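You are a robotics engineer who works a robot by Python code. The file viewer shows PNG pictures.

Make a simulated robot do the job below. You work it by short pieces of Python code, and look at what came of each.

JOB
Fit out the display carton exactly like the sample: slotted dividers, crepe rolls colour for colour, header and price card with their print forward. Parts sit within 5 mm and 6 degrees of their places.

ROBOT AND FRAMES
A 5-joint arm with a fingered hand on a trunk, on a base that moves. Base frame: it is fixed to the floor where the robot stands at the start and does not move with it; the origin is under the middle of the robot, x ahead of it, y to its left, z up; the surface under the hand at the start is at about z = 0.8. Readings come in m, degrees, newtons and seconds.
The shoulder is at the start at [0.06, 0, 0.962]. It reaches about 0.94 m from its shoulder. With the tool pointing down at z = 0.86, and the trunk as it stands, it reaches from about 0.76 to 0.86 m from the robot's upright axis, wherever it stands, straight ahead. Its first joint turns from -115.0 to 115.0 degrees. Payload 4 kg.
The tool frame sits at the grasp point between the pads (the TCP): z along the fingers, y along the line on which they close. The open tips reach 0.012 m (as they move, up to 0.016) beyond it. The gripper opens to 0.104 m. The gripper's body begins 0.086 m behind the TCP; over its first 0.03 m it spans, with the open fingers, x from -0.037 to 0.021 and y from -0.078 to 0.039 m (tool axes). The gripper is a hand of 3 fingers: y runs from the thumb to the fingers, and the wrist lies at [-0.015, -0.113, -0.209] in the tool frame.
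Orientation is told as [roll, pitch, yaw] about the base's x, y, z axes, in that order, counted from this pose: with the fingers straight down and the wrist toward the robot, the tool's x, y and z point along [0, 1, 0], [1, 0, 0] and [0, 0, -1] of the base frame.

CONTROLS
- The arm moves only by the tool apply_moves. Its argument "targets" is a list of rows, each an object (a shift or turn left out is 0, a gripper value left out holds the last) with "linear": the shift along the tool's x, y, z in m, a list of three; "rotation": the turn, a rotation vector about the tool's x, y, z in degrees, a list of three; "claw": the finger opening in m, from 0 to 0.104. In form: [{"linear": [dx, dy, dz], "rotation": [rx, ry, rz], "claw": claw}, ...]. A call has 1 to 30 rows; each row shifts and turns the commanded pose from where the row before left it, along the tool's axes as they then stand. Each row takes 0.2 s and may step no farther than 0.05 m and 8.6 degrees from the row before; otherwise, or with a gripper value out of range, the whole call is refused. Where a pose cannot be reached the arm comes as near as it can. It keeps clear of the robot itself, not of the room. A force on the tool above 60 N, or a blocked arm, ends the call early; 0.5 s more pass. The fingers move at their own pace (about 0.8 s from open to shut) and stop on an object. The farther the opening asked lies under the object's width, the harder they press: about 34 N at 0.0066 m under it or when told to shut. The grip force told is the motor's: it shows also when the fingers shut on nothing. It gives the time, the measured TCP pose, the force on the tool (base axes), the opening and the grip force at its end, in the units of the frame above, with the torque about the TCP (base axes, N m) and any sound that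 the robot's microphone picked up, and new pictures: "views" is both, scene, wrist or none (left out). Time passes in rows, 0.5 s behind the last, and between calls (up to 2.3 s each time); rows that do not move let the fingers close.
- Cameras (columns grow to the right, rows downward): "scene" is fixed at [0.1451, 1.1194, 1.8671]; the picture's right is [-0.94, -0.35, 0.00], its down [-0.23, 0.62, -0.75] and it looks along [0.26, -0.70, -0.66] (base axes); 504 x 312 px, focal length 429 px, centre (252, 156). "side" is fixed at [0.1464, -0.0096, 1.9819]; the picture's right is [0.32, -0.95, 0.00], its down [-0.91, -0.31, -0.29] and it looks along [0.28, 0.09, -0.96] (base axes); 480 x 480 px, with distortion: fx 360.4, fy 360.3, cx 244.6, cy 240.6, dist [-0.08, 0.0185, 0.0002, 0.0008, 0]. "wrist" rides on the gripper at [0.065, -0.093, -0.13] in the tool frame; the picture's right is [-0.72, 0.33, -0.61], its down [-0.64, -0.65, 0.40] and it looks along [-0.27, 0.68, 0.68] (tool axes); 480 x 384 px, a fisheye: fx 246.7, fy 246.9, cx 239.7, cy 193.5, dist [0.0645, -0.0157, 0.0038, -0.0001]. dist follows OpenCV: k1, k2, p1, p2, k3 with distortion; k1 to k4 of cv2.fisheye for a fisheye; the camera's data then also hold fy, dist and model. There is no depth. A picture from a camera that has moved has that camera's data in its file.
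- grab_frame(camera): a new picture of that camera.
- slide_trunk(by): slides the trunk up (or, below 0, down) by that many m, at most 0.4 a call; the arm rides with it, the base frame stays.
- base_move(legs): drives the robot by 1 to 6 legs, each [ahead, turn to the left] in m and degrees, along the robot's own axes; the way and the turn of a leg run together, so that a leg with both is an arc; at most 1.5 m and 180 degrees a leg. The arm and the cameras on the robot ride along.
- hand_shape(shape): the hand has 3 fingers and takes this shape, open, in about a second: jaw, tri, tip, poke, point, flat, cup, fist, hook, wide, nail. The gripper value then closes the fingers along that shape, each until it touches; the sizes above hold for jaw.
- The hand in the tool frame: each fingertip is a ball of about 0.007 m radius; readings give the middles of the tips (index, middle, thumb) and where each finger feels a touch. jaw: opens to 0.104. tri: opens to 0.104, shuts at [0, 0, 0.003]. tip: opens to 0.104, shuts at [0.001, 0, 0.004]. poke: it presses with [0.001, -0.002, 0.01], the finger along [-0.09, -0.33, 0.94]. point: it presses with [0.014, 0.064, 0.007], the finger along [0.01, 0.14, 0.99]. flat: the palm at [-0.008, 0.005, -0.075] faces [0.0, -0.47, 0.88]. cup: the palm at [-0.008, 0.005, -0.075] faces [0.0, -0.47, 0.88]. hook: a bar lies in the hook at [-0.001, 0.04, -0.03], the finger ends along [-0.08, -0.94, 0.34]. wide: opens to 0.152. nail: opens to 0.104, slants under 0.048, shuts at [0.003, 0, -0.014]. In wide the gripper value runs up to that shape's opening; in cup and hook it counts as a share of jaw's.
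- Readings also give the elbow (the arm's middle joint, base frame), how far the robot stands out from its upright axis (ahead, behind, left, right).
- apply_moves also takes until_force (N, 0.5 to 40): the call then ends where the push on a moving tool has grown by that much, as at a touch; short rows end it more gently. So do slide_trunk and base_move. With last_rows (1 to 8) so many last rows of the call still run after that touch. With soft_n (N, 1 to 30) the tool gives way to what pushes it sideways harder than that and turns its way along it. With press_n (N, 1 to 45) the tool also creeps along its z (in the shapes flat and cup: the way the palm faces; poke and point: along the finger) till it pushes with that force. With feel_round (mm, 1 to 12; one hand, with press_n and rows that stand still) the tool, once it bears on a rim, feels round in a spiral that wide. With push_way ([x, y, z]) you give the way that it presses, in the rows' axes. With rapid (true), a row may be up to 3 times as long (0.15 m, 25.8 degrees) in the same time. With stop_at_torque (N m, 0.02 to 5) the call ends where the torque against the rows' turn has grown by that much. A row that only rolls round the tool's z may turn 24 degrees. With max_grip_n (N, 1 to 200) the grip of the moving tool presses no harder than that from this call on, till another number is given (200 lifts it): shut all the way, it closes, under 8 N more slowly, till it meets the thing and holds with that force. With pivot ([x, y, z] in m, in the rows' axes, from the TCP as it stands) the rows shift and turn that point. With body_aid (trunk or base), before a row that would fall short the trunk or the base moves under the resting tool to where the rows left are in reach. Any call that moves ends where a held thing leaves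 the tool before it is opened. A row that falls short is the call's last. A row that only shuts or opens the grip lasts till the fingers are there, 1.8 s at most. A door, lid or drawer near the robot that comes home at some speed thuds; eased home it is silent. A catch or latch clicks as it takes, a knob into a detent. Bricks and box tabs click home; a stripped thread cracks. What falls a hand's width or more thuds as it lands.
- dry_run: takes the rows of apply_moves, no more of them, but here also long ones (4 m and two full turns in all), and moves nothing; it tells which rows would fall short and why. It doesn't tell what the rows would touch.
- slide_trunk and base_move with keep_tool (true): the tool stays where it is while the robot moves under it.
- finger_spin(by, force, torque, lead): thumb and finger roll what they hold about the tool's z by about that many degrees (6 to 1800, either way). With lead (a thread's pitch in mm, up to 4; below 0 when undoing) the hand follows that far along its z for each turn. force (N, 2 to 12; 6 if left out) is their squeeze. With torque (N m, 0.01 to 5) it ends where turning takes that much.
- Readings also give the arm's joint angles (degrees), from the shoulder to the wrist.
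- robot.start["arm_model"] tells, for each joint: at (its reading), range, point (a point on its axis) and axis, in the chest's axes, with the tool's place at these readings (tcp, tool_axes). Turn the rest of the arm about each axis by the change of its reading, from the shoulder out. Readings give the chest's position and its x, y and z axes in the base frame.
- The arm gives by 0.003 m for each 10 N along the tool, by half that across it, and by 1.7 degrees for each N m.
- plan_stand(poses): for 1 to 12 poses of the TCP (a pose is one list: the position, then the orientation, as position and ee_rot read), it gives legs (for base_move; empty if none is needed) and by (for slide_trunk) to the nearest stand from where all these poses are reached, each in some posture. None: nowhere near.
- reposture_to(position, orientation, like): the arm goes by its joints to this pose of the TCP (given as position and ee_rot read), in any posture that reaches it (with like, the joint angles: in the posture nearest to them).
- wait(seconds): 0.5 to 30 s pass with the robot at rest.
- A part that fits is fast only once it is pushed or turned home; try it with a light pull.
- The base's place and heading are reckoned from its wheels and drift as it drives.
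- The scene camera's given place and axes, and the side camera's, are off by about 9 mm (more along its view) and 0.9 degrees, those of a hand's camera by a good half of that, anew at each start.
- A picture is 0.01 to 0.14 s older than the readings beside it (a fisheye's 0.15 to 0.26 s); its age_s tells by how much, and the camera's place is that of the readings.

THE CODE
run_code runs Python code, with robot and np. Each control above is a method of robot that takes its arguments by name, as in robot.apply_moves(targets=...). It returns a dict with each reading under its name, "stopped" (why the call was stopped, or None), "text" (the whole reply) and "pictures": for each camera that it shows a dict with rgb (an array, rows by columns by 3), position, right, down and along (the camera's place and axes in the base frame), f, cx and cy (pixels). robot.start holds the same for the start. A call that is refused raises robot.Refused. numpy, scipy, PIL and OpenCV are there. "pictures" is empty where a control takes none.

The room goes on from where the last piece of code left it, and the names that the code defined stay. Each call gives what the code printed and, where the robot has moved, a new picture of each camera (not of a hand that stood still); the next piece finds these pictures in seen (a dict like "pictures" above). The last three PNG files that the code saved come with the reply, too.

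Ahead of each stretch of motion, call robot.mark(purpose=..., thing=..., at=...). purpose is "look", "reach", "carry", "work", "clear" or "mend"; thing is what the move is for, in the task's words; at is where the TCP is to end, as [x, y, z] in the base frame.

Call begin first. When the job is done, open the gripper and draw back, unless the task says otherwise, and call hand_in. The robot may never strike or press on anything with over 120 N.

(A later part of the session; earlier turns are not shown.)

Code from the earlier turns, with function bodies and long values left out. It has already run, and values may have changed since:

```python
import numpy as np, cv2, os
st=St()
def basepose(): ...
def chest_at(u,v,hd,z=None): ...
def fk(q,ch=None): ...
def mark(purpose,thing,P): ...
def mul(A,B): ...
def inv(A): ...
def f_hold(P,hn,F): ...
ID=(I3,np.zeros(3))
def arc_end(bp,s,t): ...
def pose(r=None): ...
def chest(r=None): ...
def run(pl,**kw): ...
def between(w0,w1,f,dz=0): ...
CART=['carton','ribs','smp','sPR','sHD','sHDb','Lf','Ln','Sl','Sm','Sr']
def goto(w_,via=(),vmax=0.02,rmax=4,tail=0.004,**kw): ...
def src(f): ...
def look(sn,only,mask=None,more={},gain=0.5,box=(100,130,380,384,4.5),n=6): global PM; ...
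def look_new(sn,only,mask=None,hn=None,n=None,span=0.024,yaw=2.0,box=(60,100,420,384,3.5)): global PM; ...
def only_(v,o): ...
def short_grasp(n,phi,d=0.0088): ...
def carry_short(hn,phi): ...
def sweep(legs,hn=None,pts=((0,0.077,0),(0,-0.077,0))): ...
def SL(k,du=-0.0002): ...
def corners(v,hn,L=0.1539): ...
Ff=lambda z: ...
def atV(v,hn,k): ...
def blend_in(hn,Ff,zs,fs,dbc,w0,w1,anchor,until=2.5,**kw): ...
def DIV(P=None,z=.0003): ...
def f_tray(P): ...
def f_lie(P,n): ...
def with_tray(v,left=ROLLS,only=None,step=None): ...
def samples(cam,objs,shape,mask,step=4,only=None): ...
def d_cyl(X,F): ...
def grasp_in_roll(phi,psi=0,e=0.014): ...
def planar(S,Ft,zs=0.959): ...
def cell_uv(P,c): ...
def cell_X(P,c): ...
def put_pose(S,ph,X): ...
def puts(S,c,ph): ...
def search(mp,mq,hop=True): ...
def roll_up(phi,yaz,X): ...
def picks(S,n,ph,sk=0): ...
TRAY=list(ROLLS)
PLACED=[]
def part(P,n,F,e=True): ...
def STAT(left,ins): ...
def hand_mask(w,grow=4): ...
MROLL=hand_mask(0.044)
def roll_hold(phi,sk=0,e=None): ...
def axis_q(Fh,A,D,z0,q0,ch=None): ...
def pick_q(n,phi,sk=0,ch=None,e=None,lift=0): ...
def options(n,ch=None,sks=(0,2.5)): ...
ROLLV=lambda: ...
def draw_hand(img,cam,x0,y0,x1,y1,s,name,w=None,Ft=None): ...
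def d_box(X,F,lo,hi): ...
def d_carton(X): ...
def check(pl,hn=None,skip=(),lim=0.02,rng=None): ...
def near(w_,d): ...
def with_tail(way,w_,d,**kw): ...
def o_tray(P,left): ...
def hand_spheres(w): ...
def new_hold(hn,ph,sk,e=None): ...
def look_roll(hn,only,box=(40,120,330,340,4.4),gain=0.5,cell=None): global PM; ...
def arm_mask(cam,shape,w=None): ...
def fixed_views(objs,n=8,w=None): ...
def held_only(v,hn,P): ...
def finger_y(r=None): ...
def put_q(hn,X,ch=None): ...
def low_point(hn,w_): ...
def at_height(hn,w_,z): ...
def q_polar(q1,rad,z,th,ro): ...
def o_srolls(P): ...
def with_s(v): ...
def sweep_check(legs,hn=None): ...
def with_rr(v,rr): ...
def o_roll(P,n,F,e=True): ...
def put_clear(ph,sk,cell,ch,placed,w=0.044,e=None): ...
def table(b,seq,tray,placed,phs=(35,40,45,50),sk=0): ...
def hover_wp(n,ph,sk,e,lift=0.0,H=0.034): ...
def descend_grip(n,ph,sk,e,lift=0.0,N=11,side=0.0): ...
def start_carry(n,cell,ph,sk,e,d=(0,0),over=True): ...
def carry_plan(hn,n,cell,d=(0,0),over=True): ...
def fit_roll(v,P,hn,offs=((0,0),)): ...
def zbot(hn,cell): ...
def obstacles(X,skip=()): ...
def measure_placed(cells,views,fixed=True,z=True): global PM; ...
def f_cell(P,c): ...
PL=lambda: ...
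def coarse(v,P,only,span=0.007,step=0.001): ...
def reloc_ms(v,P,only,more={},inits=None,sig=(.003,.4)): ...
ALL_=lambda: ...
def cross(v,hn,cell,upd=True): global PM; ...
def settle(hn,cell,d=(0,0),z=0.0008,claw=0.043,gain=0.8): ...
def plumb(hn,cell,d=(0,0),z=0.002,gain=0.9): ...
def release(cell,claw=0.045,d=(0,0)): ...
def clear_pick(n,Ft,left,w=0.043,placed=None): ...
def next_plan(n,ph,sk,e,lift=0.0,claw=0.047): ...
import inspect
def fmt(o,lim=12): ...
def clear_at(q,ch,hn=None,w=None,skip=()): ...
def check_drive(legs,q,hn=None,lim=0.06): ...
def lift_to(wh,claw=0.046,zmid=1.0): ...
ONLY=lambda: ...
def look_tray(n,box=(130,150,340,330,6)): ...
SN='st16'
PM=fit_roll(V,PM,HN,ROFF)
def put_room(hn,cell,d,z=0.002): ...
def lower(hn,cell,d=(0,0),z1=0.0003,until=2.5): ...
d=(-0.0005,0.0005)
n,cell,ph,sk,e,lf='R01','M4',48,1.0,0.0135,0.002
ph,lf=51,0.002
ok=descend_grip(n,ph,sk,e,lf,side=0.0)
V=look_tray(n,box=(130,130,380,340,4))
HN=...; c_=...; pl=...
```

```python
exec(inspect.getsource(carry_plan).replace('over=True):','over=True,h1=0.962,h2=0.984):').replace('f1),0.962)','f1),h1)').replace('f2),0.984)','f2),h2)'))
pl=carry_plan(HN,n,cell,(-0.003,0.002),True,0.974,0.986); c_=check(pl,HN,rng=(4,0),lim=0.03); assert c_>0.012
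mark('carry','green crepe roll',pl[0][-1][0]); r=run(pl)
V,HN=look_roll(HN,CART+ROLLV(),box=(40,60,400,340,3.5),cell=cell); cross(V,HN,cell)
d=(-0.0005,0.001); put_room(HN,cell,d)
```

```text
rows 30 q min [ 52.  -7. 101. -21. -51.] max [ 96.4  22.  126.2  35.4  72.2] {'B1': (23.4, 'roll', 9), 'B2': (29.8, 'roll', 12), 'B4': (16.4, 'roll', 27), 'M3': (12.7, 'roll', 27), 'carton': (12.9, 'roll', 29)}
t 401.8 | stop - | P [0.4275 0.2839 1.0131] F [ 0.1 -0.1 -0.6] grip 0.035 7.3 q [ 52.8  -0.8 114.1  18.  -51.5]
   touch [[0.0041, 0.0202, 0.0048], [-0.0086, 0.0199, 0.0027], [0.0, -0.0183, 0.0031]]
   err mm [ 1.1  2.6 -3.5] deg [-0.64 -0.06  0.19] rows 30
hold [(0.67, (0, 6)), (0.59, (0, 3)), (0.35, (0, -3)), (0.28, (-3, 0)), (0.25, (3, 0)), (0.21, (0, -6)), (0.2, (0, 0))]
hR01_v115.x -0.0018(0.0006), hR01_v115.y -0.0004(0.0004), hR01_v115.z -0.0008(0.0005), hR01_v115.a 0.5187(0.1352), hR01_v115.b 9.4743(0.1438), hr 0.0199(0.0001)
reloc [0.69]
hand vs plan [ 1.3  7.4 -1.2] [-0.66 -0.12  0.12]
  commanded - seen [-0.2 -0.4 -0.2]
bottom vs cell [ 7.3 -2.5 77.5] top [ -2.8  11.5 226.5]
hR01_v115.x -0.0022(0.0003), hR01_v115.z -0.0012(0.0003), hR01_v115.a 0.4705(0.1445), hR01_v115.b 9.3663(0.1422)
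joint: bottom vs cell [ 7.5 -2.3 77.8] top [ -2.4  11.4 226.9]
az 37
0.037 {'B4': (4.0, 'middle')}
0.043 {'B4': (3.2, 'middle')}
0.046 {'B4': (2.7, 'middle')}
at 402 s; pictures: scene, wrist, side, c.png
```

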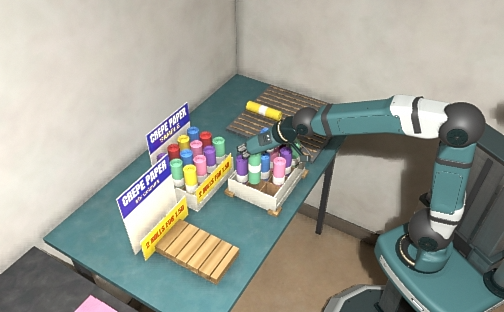

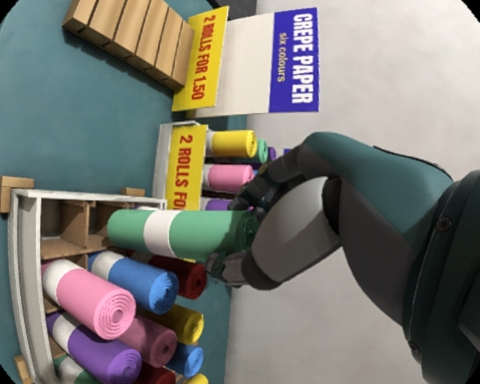

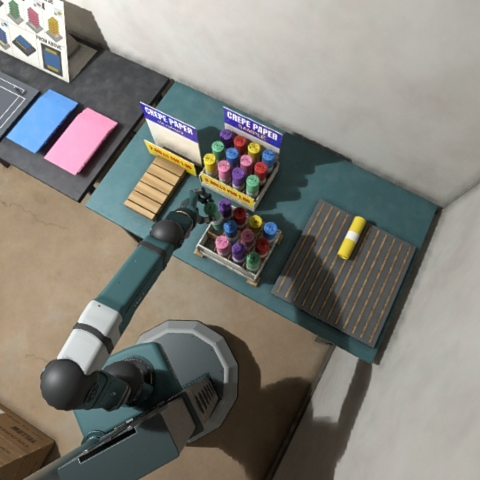

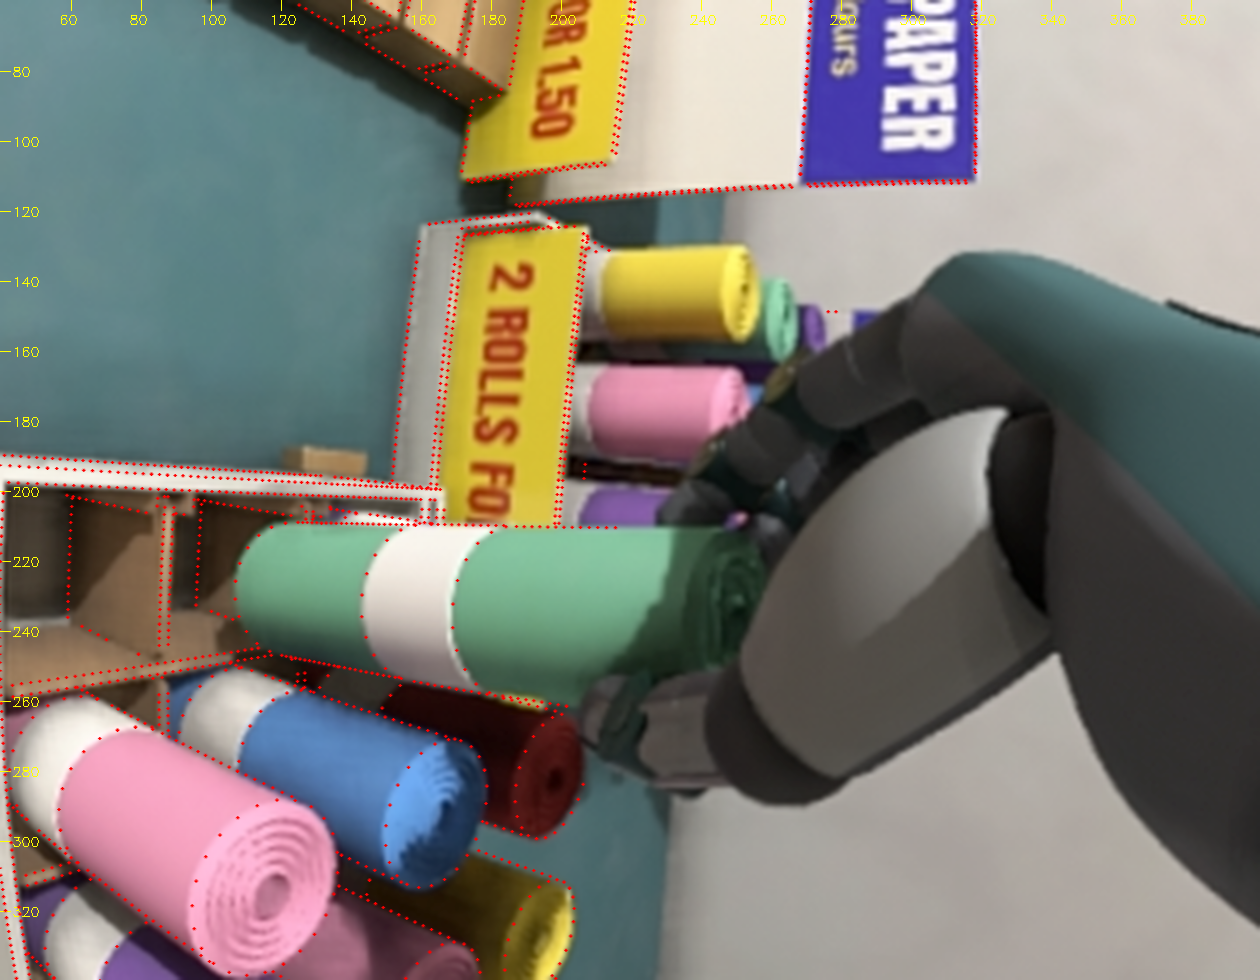

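```python
d=(-0.0018,0.002); r=lower(HN,cell,d,z1=0.0045)
V,HN=look_roll(HN,CART+ROLLV(),box=(40,60,400,340,3.5),cell=cell); cross(V,HN,cell)
```

```text
correction mm [ 0.5 -7.4  1.4] q [ 1.3  1.3 -3.3  4.9  7.7]
  rows 18 q min [ 53.  -0. 111.  11. -49.] max [ 54.1   5.1 118.1  22.1 -43.7] {}
t 405.7 | stop - | P [0.4248 0.2792 0.9439] F [-0.2 -0.  -0.5] grip 0.034 7.6 q [ 54.2   4.8 118.2  11.6 -43.9]
   touch [[0.0045, 0.0208, 0.0056], [-0.0086, 0.0197, 0.0027], [-0.001, -0.0193, 0.0034]]
   err mm [-3.1 -1.8  0.4] deg [-0.14  0.24  0.21] rows 18
hold [(0.71, (0, 0))]
hR01_v116.x -0.0019(0.0006), hR01_v116.y -0.0004(0.0004), hR01_v116.z -0.0015(0.0005), hR01_v116.a -0.0722(0.2741), hR01_v116.b 10.9300(0.3054), hr 0.0200(0.0001)
reloc [0.72]
hand vs plan [-0.9 -0.4 -0.1] [-0.1   0.31  0.08]
  commanded - seen [ 1.1  0.5 -0.3]
bottom vs cell [-0.5 -0.8  3.4] top [ -3.3   1.9 153.4]
hR01_v116.x -0.0011(0.0004), hR01_v116.z -0.0008(0.0003), hR01_v116.a 0.0455(0.3047), hR01_v116.b 11.0498(0.3195)
joint: bottom vs cell [-1.3 -0.8  5.1] top [ -4.    2.3 155.1]
at 406 s; pictures: scene, wrist, side, c.png
```

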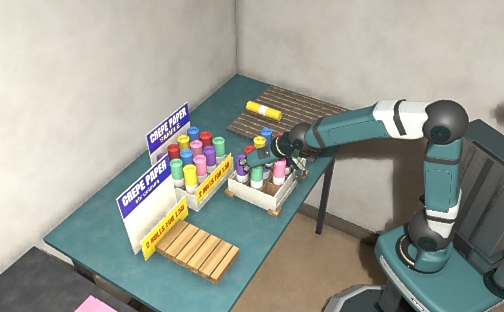

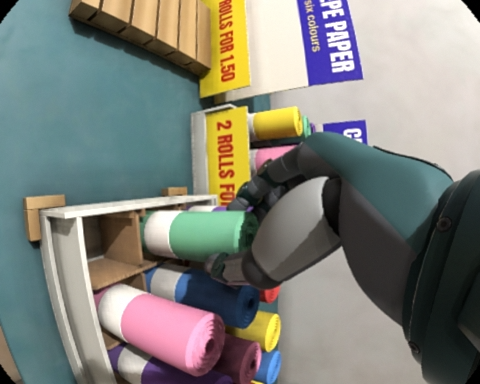

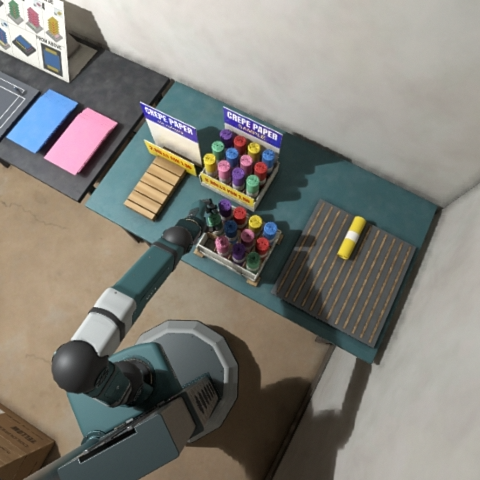

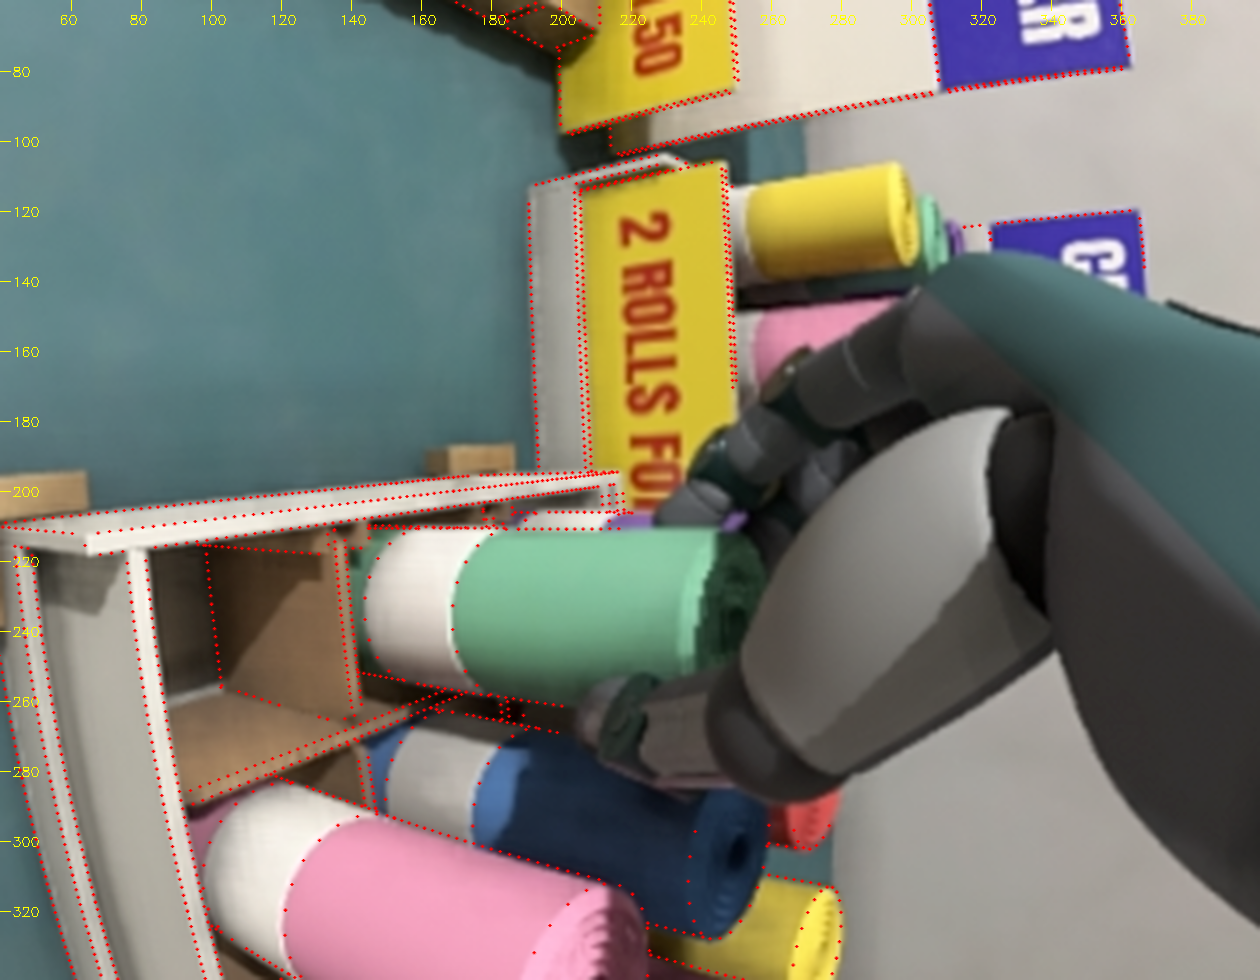

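```python
d=(-0.0008,0.0012); r=plumb(HN,cell,d,0.0026,gain=0.8)
V=release(cell,0.045,d); measure_placed([cell,'F3','M3'],[V],z=False,fixed=True)
bp=basepose(); print(bp)
for s,t in((0.08,10),(0.10,10),(0.12,8),(0.10,13)):
    b=arc_end(bp,s,t); ch=chest_at(*(b+[0.002,-0.004,0.7])); chp=chest_at(*b); print('== ',s,t,np.round(b,3))
    for ph_ in(38,42,46):
        q_,ps,F_=pick_q('R12',ph_,1.0,ch,e=0.014,lift=0.002); print(ph_,round(ps,1),np.round(q_),fmt(clear_pick('R12',F_,TRAY,0.045),16),put_clear(ph_+1,1,'F4',chp,PLACED,e=0.014))
```

```text
plumb mm [ 1.6 -1.  -2. ] [ 0.2  0.7 -0.9  1.1  1.4]
t 406.6 | stop - | P [0.4307 0.2794 0.9431] F [-0.1  0.5 -1.2] grip 0.034 8.0 q [ 54.5   5.4 117.6  12.2 -42.7]
   touch [[0.0047, 0.0196, 0.0048], [-0.0088, 0.0198, 0.003], [-0.001, -0.0191, 0.0027]]
   err mm [ 1.  -0.6  2. ] deg [-0.08 -0.29  0.12] rows 3
t 407.6 | stop - | P [0.4306 0.2795 0.943 ] F [ 0.4 -0.1 -0.6] grip 0.0438 0.1 q [ 54.4   5.4 117.6  12.1 -42.7]
   mean force [0.0, 0.03, -0.36]
   tips [[0.0059, 0.0285, 0.0036], [-0.0112, 0.0303, 0.0043], [0.001, -0.0308, 0.0028]]
reloc [0.6, 0.6, 0.61, 0.6, 0.41]
hand vs plan [-0.9 -0.2  0.4] [-0.33 -0.29  0.06]
  commanded - seen [ 0.3  0.3 -0.5]
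v117 n 161 / 181 med|r| 0.31
scene_now n 70 / 89 med|r| 0.37
side_now n 102 / 133 med|r| 0.4
{'M4': [1.4, 1.4], 'F3': [-2.0, 0.7], 'M3': [0.5, 2.7]} rfz 0.81
[-0.1304  0.2108 57.8138]
==  0.08 10 [-0.094  0.282 67.814]
38 -15.5 [107.  55.  59.  26.  68.] {'tray': (-0.4, 'm'), 'rail': (3.6, 'm')} (41, {'M4': (5.7, 'm')}, (-21, 142))
42 -13.5 [107.  53.  65.  18.  69.] {'tray': (0.0, 'm'), 'rail': (4.1, 'm')} (39, {'M4': (4.3, 'm')}, (-20, 139))
46 -11.4 [107.  52.  69.  10.  71.] {'tray': (0.6, 'm'), 'rail': (4.6, 'm')} (36, {'M4': (2.8, 'm')}, (-18, 137))
==  0.1 10 [-0.085  0.3   67.814]
38 -13.9 [109.  55.  59.  25.  66.] {'tray': (0.3, 'm'), 'rail': (4.2, 'm')} (38, {'M4': (4.6, 'm')}, (-22, 143))
42 -11.7 [109.  53.  64.  17.  67.] {'tray': (0.9, 'm'), 'rail': (4.8, 'm')} (36, {'M4': (3.3, 'm')}, (-21, 140))
46 -9.3 [109.  52.  69.   9.  68.] {'tray': (1.6, 'm'), 'rail': (5.5, 'm')} (34, {'M4': (1.6, 'm')}, (-19, 138))
==  0.12 8 [-0.074  0.316 65.814]
38 -12.2 [108.  55.  60.  23.  64.] {'tray': (1.2, 'm'), 'rail': (4.9, 'm')} (36, {'M4': (3.6, 'm')}, (-24, 144))
42 -9.6 [108.  53.  66.  14.  65.] {'tray': (1.9, 'm'), 'rail': (5.7, 'm')} (34, {'M4': (2.2, 'm')}, (-22, 142))
46 -6.9 [108.  52.  70.   6.  66.] {'tray': (2.8, 'm'), 'rail': (6.5, 'm')} (31, {'M4': (0.4, 'm')}, (-21, 140))
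==  0.1 13 [-0.087  0.301 70.814]
38 -14.1 [111.  57.  56.  26.  66.] {'tray': (0.2, 'm'), 'rail': (4.1, 'm')} (38, {'M4': (4.6, 'm')}, (-21, 142))
42 -11.8 [111.  55.  62.  18.  67.] {'tray': (0.8, 'm'), 'rail': (4.7, 'm')} (36, {'M4': (3.2, 'm')}, (-20, 140))
46 -9.5 [111.  53.  67.  10.  69.] {'tray': (1.5, 'm'), 'rail': (5.4, 'm')} (34, {'M4': (1.4, 'm')}, (-18, 137))
at 408 s; pictures: scene, wrist, side
```

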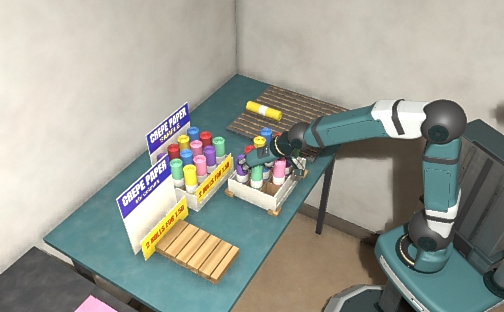

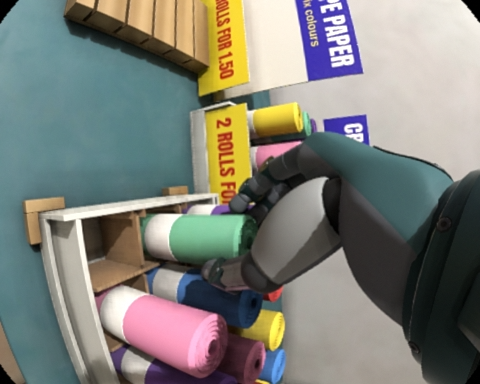

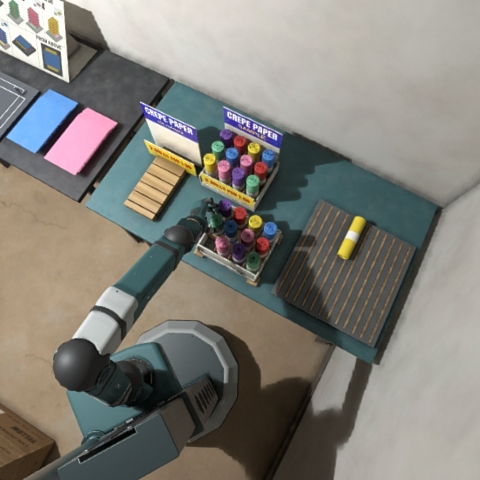

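```python
print(chest()[0],st.cz,robot.start['chest position'] if 'chest position' in robot.start else None)
b=arc_end(bp,0.10,10); ch=chest_at(*(b+[0.002,-0.004,0.7])); z0=chest()[0][2]
for dz in(0.06,0.1):
  chp=chest_at(*b,z0+dz)
  for sk_ in(1,4,7):
    for ph_ in(36,41):
        q_,ps,F_=pick_q('R12',ph_,sk_,ch,e=0.0145,lift=0.002); print(dz,sk_,ph_,round(ps,1),np.round(q_),fmt(clear_pick('R12',F_,TRAY,0.045),16),put_clear(ph_+2,sk_,'F4',chp,PLACED,e=0.0145))
```

```text
[-0.1304  0.2108  0.9619] 0.9619 [-0.0002, 0.0003, 0.9616]
0.06 1 36 -15.1 [109.  57.  55.  29.  65.] {'tray': (0.0, 'm'), 'rail': (3.9, 'm')} (39, {'M4': (5.0, 'm')}, (-21, 147))
0.06 1 41 -12.3 [109.  54.  63.  19.  67.] {'tray': (0.7, 'm'), 'rail': (4.6, 'm')} (36, {'M4': (3.3, 'm')}, (-19, 145))
0.06 4 36 -11.2 [109.  55.  59.  24.  62.] {'tray': (1.8, 'm'), 'rail': (5.7, 'm')} (40, {'M4': (5.6, 'm')}, (-20, 146))
0.06 4 41 -7.8 [109.  53.  66.  13.  63.] {'tray': (2.9, 'm'), 'rail': (6.7, 'm')} (38, {'M4': (4.0, 'm')}, (-18, 143))
0.06 7 36 -7.2 [109.  54.  62.  19.  58.] {'tray': (3.8, 'm'), 'rail': (7.5, 'm')} (42, {'M4': (6.4, 'm')}, (-19, 145))
0.06 7 41 -3.1 [109.  52.  68.   8.  58.] {'tray': (5.3, 'm'), 'rail': (8.8, 'm')} (40, {'M4': (4.8, 'm')}, (-18, 142))
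0.1 1 36 -15.1 [109.  57.  55.  29.  65.] {'tray': (0.0, 'm'), 'rail': (3.9, 'm')} (39, {'M4': (5.0, 'm')}, (-18, 148))
0.1 1 41 -12.3 [109.  54.  63.  19.  67.] {'tray': (0.7, 'm'), 'rail': (4.6, 'm')} (36, {'M4': (3.3, 'm')}, (-17, 146))
0.1 4 36 -11.2 [109.  55.  59.  24.  62.] {'tray': (1.8, 'm'), 'rail': (5.7, 'm')} (40, {'M4': (5.6, 'm')}, (-18, 147))
0.1 4 41 -7.8 [109.  53.  66.  13.  63.] {'tray': (2.9, 'm'), 'rail': (6.7, 'm')} (38, {'M4': (4.0, 'm')}, (-16, 145))
0.1 7 36 -7.2 [109.  54.  62.  19.  58.] {'tray': (3.8, 'm'), 'rail': (7.5, 'm')} (42, {'M4': (6.4, 'm')}, (-17, 146))
0.1 7 41 -3.1 [109.  52.  68.   8.  58.] {'tray': (5.3, 'm'), 'rail': (8.8, 'm')} (40, {'M4': (4.8, 'm')}, (-16, 144))
at 408 s; pictures: none, as the robot has not moved
```

```python
ch=chest_at(*(bp+[0.002,-0.004,0.8]))
for sk_ in(5,6.5,8):
    for ph_ in(42,46):
        q_,ps,F_=pick_q('R12',ph_,sk_,ch,e=0.0145,lift=0.002); print(sk_,ph_,round(ps,1),np.round(q_),fmt(clear_pick('R12',F_,TRAY,0.047),16),put_clear(ph_+3,2,'F4',chest(),PLACED,e=0.0145))
n,cell,ph,sk,e,lf='R12','F4',45,7.0,0.0145,0.002
pl,c_=next_plan(n,ph,sk,e,lf,claw=0.048); print(c_)
```

```text
5 42 -14.9 [92. 50. 71. 15. 72.] {'tray': (-1.0, 'm'), 'rail': (4.5, 'm')} (47, {}, (-15, 134))
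5 46 -13.3 [92. 49. 75.  8. 73.] {'tray': (-0.6, 'm'), 'rail': (4.8, 'm')} (44, {'M4': (6.5, 'm')}, (-13, 132))
6.5 42 -12.9 [92. 49. 72. 13. 70.] {'tray': (0.0, 'm'), 'rail': (5.3, 'm')} (47, {}, (-15, 134))
6.5 46 -11.0 [92. 49. 76.  5. 71.] {'tray': (0.5, 'm'), 'rail': (5.8, 'm')} (44, {'M4': (6.5, 'm')}, (-13, 132))
8 42 -10.8 [92. 49. 73. 10. 68.] {'tray': (1.0, 'm'), 'rail': (6.2, 'm')} (47, {}, (-15, 134))
8 46 -8.7 [92. 48. 77.  3. 69.] {'tray': (1.7, 'm'), 'rail': (6.8, 'm')} (44, {'M4': (6.5, 'm')}, (-13, 132))
R12 psi -10.3 q [90.9 49.1 75.   6.5 69.8] {'tray': (1.1, 'middle'), 'rail': (5.8, 'middle')}
  rows 28 q min [ 54.   3.  73.  11. -43.] max [ 91.4  46.9 117.2  22.5  69.8] {'M4': (17.4, 'index', 4), 'R12': (15.6, 'middle', 27)}
0.015592420326813728
at 408 s; pictures: none, as the robot has not moved
```

```python
sk=7.5; pl,c_=next_plan(n,ph,sk,e,lf,claw=0.048)
mark('reach','yellow crepe roll',pick_q(n,ph,sk,e=e,lift=lf)[2][1]); r=run(pl)
V=look(SN,ROLLV()+['carton'],mask=MROLL,more={n+'.u':(0.0078,.0005),n+'.v':(0,.0003)},box=(60,110,400,384,3.6))
print('tool in roll',np.round(mul(inv(f_lie(PM,n)),V['tool'](PM))[1]*1e3,1))
_=measure_placed(PLACED,[],z=False,fixed=True)
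```

```text
R12 psi -9.5 q [90.9 49.1 75.3  5.8 69. ] {'tray': (1.4, 'middle'), 'rail': (6.1, 'middle')}
  rows 28 q min [ 54.   3.  73.  10. -43.] max [ 91.4  46.7 117.2  22.5  69. ] {'M4': (17.4, 'index', 4), 'R12': (15.6, 'middle', 27)}
t 413.6 | stop - | P [ 0.5719 -0.1348  0.8656] F [ 0.2 -1.4 -0.9] grip 0.0471 0.0 q [91.3 46.9 73.6  9.8 69.1]
   err mm [-0.1  1.4 -4.1] deg [0.36 0.02 0.06] rows 28
reloc [0.61, 0.61, 0.6, 0.36, 0.55]
R12.u 0.0094(0.0002), R12.v -0.0004(0.0002)
hand vs plan [ 4.5 -6.4 -5.7] [ 0.47 -0.6   0.13]
  commanded - seen [ 0.  -0.3  0.8]
tool in roll [ 33.1 -12.2 132.6]
scene_now n 444 / 484 med|r| 0.29
side_now n 455 / 532 med|r| 0.23
{'B1': [0.9, 0.3], 'M1': [-1.9, -1.4], 'B2': [-2.3, -2.5], 'F1': [0.7, 0.9], 'B3': [-0.6, -0.4], 'B4': [-0.6, -1.0], 'M2': [-0.5, -3.0], 'M3': [0.7, 3.1], 'F2': [3.1, -0.3], 'F3': [-1.8, 0.8], 'M4': [0.6, -2.2]} rfz 0.81
at 414 s; pictures: scene, wrist, side, c.png
```

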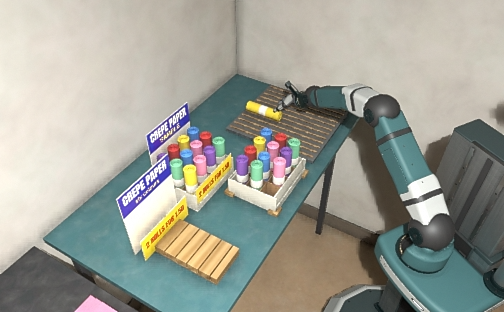

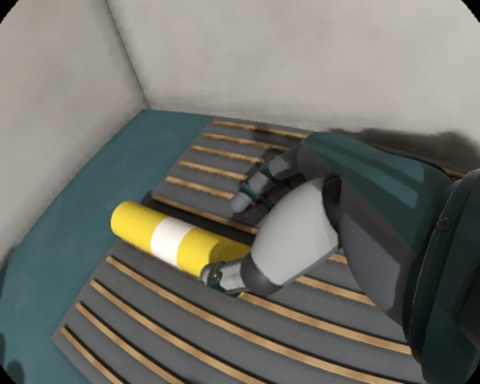

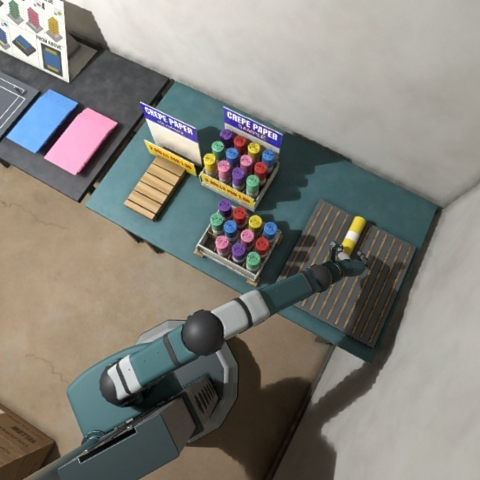

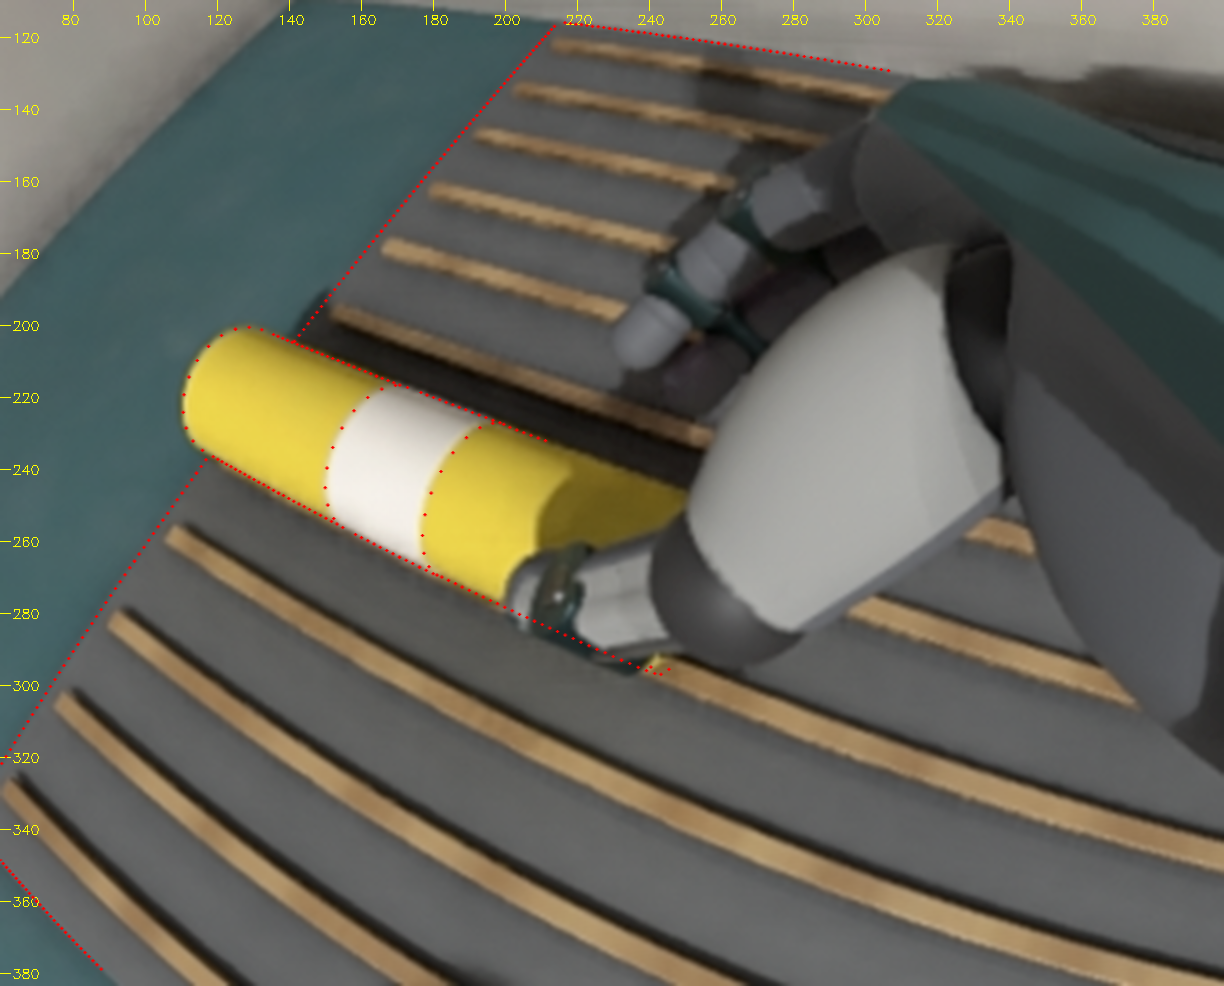

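```python
ok=descend_grip(n,ph,sk,e,lf,side=0.0); print(ok)
V=look_tray(n,box=(100,130,380,340,4))
if ok:
    HN,pl,c_=start_carry(n,cell,ph,sk,e,(-0.001,0.001),over=True); PM[HN+'.b']=5; PM[HN+'.x']=-0.0025
    for a_ in(0,-3,3):
        PM[HN+'.a']=a_; Fh=f_hold(PM,HN,ID); print(a_,'skew',np.degrees(np.arcsin(-Fh[0][1,2])))
```

```text
psi -10.9 dist 30.4 side [ 2.9 -6.1 -1.2]
t 415.7 | stop - | P [ 0.5728 -0.1306  0.8351] F [ 0.3 -0.4  0.5] grip 0.0471 0.1 q [90.6 47.9 76.3  7.2 69.9]
   err mm [-0.7  0.4 -1.1] deg [ 0.12  0.56 -0.22] rows 8
t 416.8 | stop - | P [ 0.5729 -0.1306  0.835 ] F [-0.2  0.6 -0.5] grip 0.0387 11.0 q [90.6 47.9 76.3  7.2 69.9]
   mean force [0.24, -0.27, -0.11]
   touch [[0.0058, 0.0237, 0.0041], [-0.0088, 0.0225, 0.0027], [-0.0006, -0.0157, 0.002]]
   tips [[0.0066, 0.0286, 0.0034], [-0.011, 0.0286, 0.0041], [-0.0005, -0.0218, 0.0035]]
True
reloc [0.59, 0.59, 0.59, 0.59, 0.58]
R12.u 0.0104(0.0002), R12.v -0.0009(0.0002)
hand vs plan [-0.2  0.6 -0.7] [0.44 0.31 0.03]
  commanded - seen [ 0.2 -0.6  0.8]
tool in roll [  4.6   0.4 136.7]
  rows 31 q min [ 51. -13.  75.   8. -63.] max [ 90.6  47.3 123.2  37.1  69.8] {'B2': (24.2, 'roll', 14), 'F3': (13.9, 'roll', 30), 'M4': (15.6, 'roll', 30), 'carton': (12.9, 'roll', 30)}
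0 skew 7.4712970489209845
-3 skew 10.46723505740515
3 skew 4.475251471823889
at 417 s; pictures: scene, wrist, side, c.png
```

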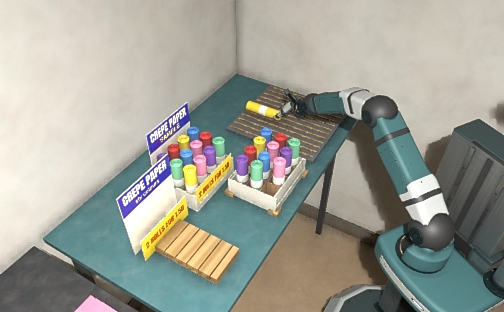

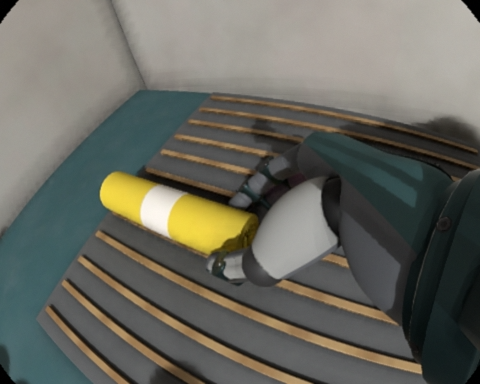

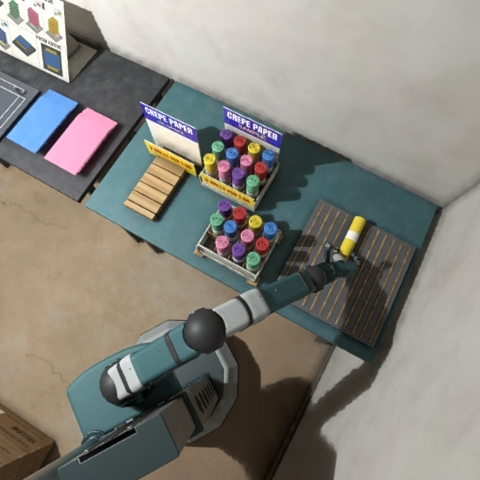

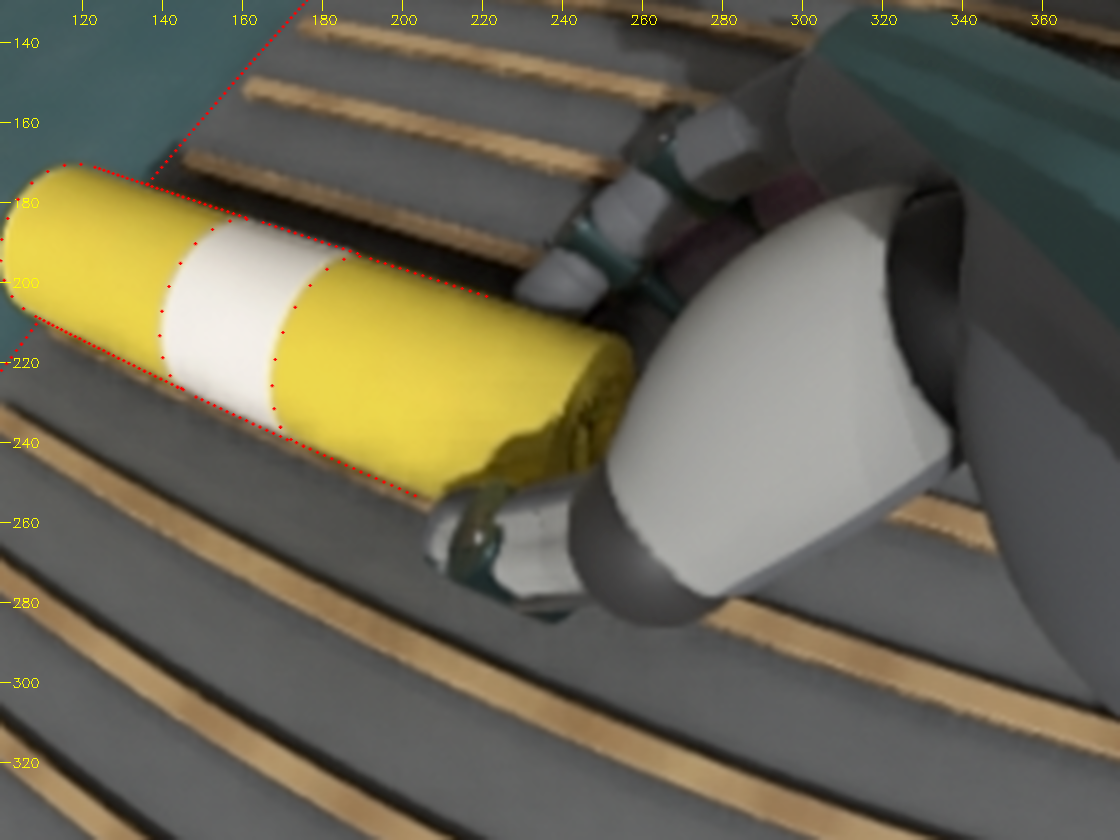

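```python
PM[HN+'.a']=2.5; PM[HN+'.y']=0.001
pl=carry_plan(HN,n,cell,(-0.007,0.007),True,0.968,0.988); c_=check(pl,HN,rng=(4,0),lim=0.03); assert c_>0.012 and min(q[1] for q in pl[2])>-17.3
mark('carry','yellow crepe roll',pl[0][-1][0]); r=run(pl)
V,HN=look_roll(HN,CART+ROLLV(),box=(40,60,400,340,3.5),cell=cell); cross(V,HN,cell)
d=(-0.0005,0.001); put_room(HN,cell,d)
```

```text
rows 31 q min [ 50. -14.  75.   8. -59.] max [ 90.6  47.3 124.1  37.2  69.8] {'B2': (29.2, 'roll', 14), 'F3': (19.9, 'roll', 30), 'M4': (22.5, 'roll', 30), 'carton': (12.9, 'roll', 30)}
t 423.8 | stop - | P [0.3707 0.2878 1.0136] F [0.5 0.3 0. ] grip 0.0359 10.6 q [ 50.9 -11.2 124.5  18.5 -59.1]
   touch [[0.0059, 0.0229, 0.0046], [-0.0086, 0.0224, 0.0023], [-0.0004, -0.0159, 0.0024]]
   err mm [ 1.7  1.3 -2.2] deg [-0.34  0.26 -0.12] rows 31
hold [(0.74, (0, -3)), (0.19, (0, 0))]
hR12_v120.x -0.0024(0.0006), hR12_v120.y -0.0026(0.0004), hR12_v120.z -0.0027(0.0005), hR12_v120.a 2.2085(0.1196), hR12_v120.b 2.3046(0.1686), hr 0.0201(0.0001)
reloc [0.69]
hand vs plan [-2.5  8.5  1.6] [-0.29  0.31 -0.12]
  commanded - seen [0.3 0.6 0.7]
bottom vs cell [-12.5  22.5  77.3] top [ -6.8  18.1 227.1]
hR12_v120.x -0.0022(0.0003), hR12_v120.z -0.0032(0.0002), hR12_v120.a 2.0083(0.1248), hR12_v120.b 2.6594(0.1453)
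joint: bottom vs cell [-11.8  22.5  77.6] top [ -7.1  18.3 227.5]
az 50
0.037 {}
0.043 {}
0.046 {}
at 424 s; pictures: scene, wrist, side, c.png
```

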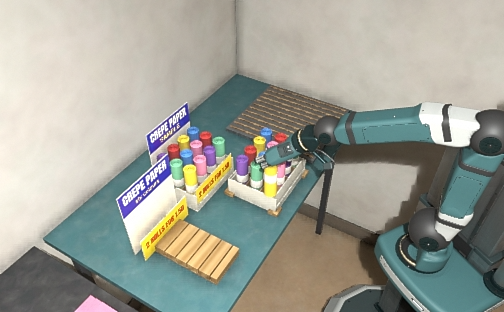

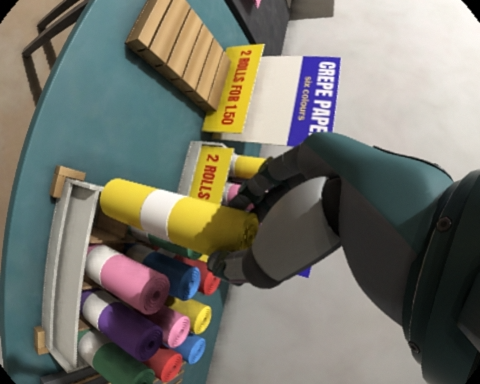

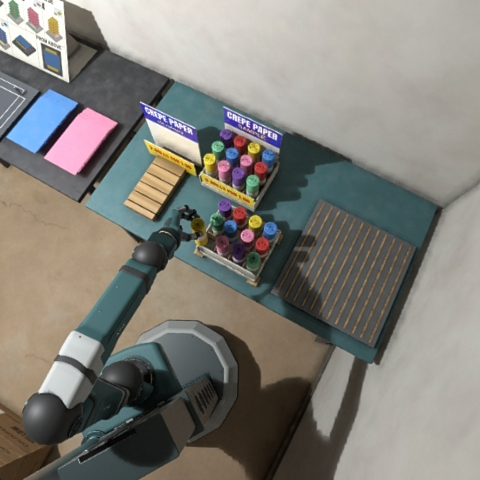

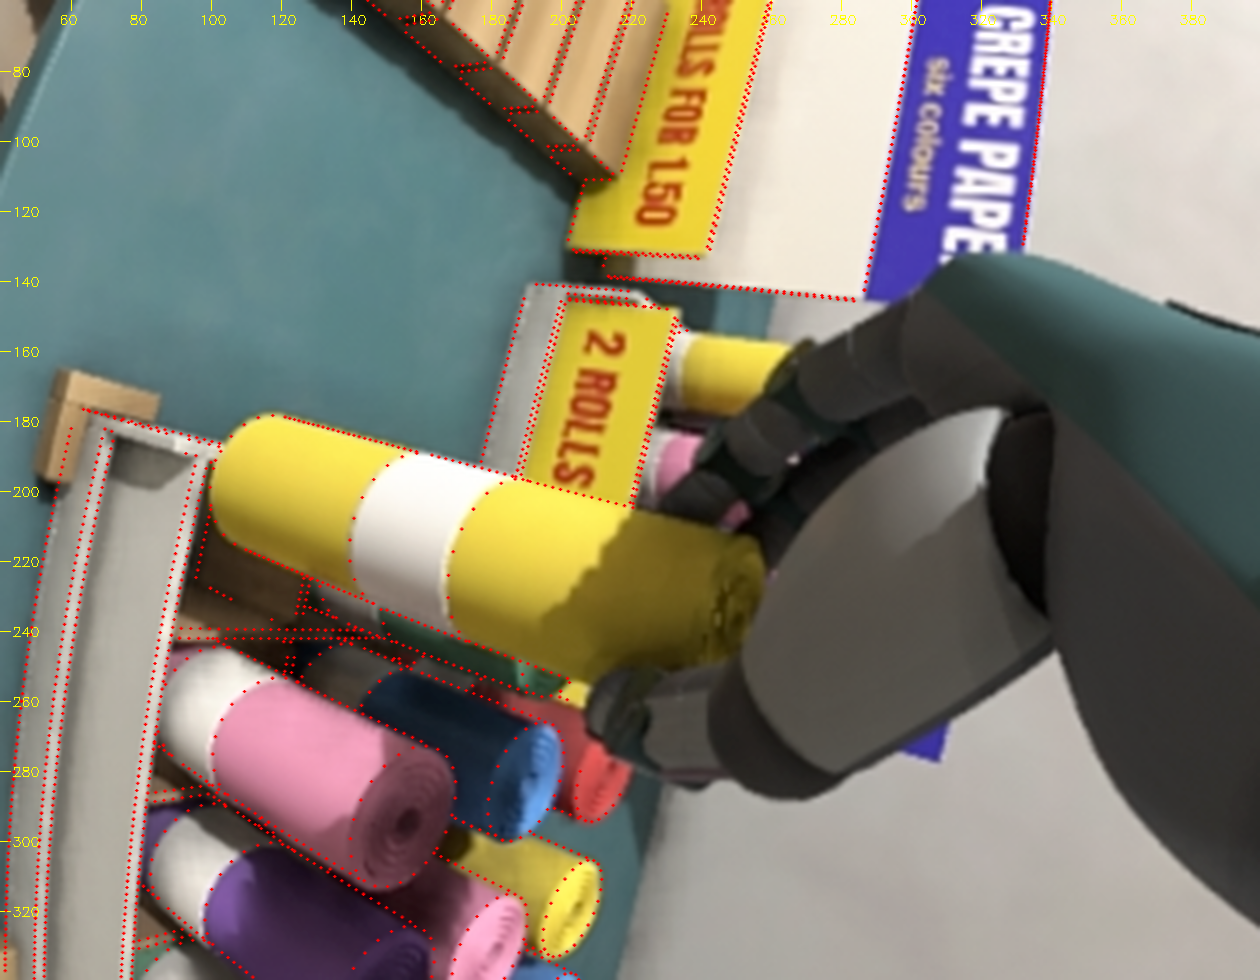

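```python
d=(0.0,0.0015); w1=put_q(HN,cell_X(PM,cell)+[d[0],d[1],0.0745]); w_=(pose()[0],st.q)
ws=[between(w_,w1,f) for f in(0.15,0.45,0.75,0.93,1)]
pl=([(p,fk(q)[1]) for p,q in ws],[None]*len(ws),[q for p,q in ws]); check(pl,HN,lim=0.02); r=run(pl,until_force=2.5)
V,HN=look_roll(HN,CART+ROLLV(),box=(40,60,400,340,2.5),cell=cell); F=cross(V,HN,cell)
```

```text
rows 5 q min [ 51. -11. 124.  15. -61.] max [ 52.9 -10.6 125.3  18.2 -59.4] {'carton': (8.4, 'roll', 4), 'F3': (14.3, 'roll', 4), 'M4': (14.5, 'roll', 4)}
t 425.3 | stop - | P [0.374  0.2793 1.0133] F [ 0.9 -0.1 -0.3] grip 0.0359 11.5 q [ 52.8 -10.4 125.1  15.5 -61.4]
   touch [[0.0056, 0.0228, 0.004], [-0.0094, 0.0217, 0.0025], [0.0001, -0.0156, 0.0019]]
   err mm [-0.   1.3 -0.9] deg [ 0.08 -0.03 -0.01] rows 5
hold [(0.58, (-3, 3)), (0.58, (0, 0)), (0.57, (0, 3)), (0.57, (0, -3)), (0.39, (3, -3)), (0.34, (3, 0)), (0.3, (-3, 0)), (0.28, (0, -6)), (0.22, (3, 3)), (0.21, (0, 6)), (0.15, (0, -10)), (0.14, (0, 10)), (0.13, (-3, -3))]
hR12_v121.x -0.0025(0.0006), hR12_v121.y -0.0023(0.0004), hR12_v121.z -0.0045(0.0005), hR12_v121.a 0.6958(0.1579), hR12_v121.b 4.5989(0.2491), hr 0.0200(0.0001)
reloc [0.73]
hand vs plan [-0.7  1.1 -2. ] [-0.04  0.1  -0.04]
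  commanded - seen [-0.3 -0.6  0.3]
bottom vs cell [ 4.7  1.5 70.6] top [ -1.1   2.3 220.5]
hR12_v121.x -0.0023(0.0003), hR12_v121.z -0.0037(0.0003), hR12_v121.a 1.3081(0.1531), hR12_v121.b 3.4905(0.2030)
joint: bottom vs cell [ 1.5  2.1 72. ] top [ -1.1   2.3 222. ]
at 425 s; pictures: scene, wrist, side, c.png
```

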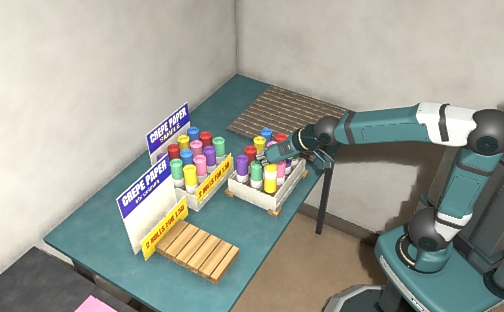

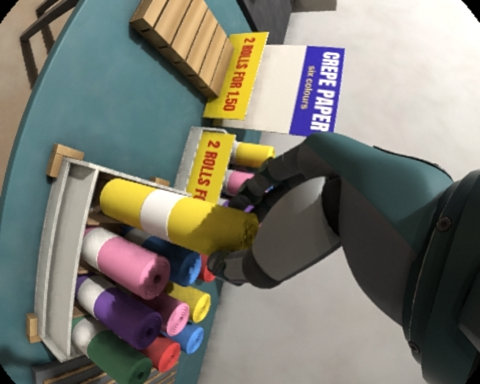

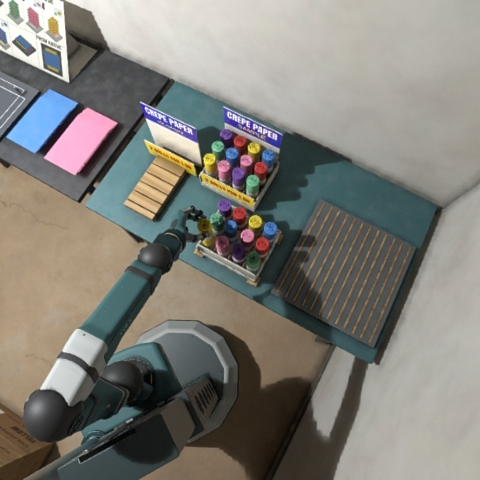

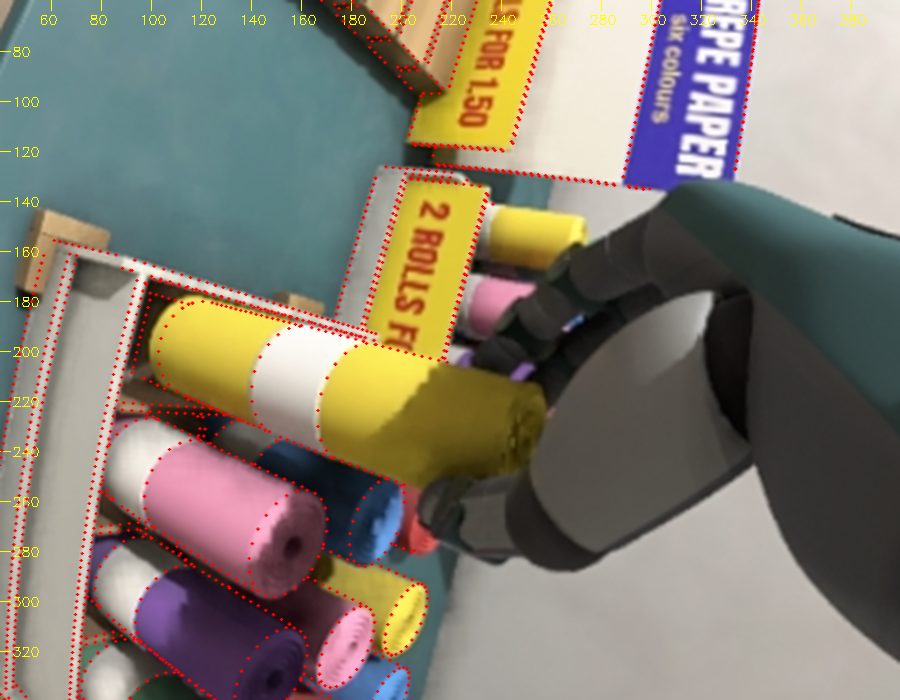

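```python
PM[HN+'.a']=1.7; PM[HN+'.b']=3.1; PM[HN+'.z']=-0.0034
d=(0.0,0.0012); r=lower(HN,cell,d,z1=0.005)
V,HN=look_roll(HN,CART+ROLLV(),box=(40,60,400,340,3.5),cell=cell); F=cross(V,HN,cell)
```

```text
correction mm [ 1.2 -0.4  0.1] q [ 0.1  0.4 -0.6  0.7  0.2]
  rows 16 q min [ 53. -10. 125.   4. -61.] max [ 52.9  -4.9 131.5  15.5 -61.2] {}
t 428.8 | stop - | P [0.3759 0.2768 0.9445] F [ 0.1 -0.6 -0.4] grip 0.0359 10.6 q [ 53.   -4.9 131.5   4.1 -61.4]
   touch [[0.0058, 0.023, 0.0038], [-0.0096, 0.0225, 0.0031], [-0.0002, -0.0164, 0.0015]]
   err mm [ 1.7 -1.3 -0.4] deg [-0.22 -0.09  0.06] rows 16
hold [(0.6, (-3, 0)), (0.59, (0, -3)), (0.55, (0, 0)), (0.54, (3, 0)), (0.52, (0, 3)), (0.52, (-3, 3)), (0.52, (3, -3)), (0.4, (3, 3)), (0.38, (0, -6)), (0.37, (0, 6)), (0.25, (-3, -3)), (0.18, (0, -10)), (0.15, (0, 10))]
hR12_v122.x -0.0043(0.0007), hR12_v122.y -0.0031(0.0004), hR12_v122.z -0.0050(0.0005), hR12_v122.a 1.5208(0.2475), hR12_v122.b 2.7739(0.3647), hr 0.0200(0.0001)
reloc [0.67]
hand vs plan [ 0.6 -1.4  1.4] [-0.14  0.12  0.06]
  commanded - seen [-0.1  0.4  0.1]
bottom vs cell [ 2.1 -0.2  4. ] top [  2.8  -0.8 154. ]
hR12_v122.x -0.0032(0.0003), hR12_v122.z -0.0044(0.0003), hR12_v122.a 1.4790(0.2563), hR12_v122.b 3.5342(0.3167)
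joint: bottom vs cell [ 2.8 -0.6  5.4] top [  1.8   0.1 155.4]
at 429 s; pictures: scene, wrist, side, c.png
```

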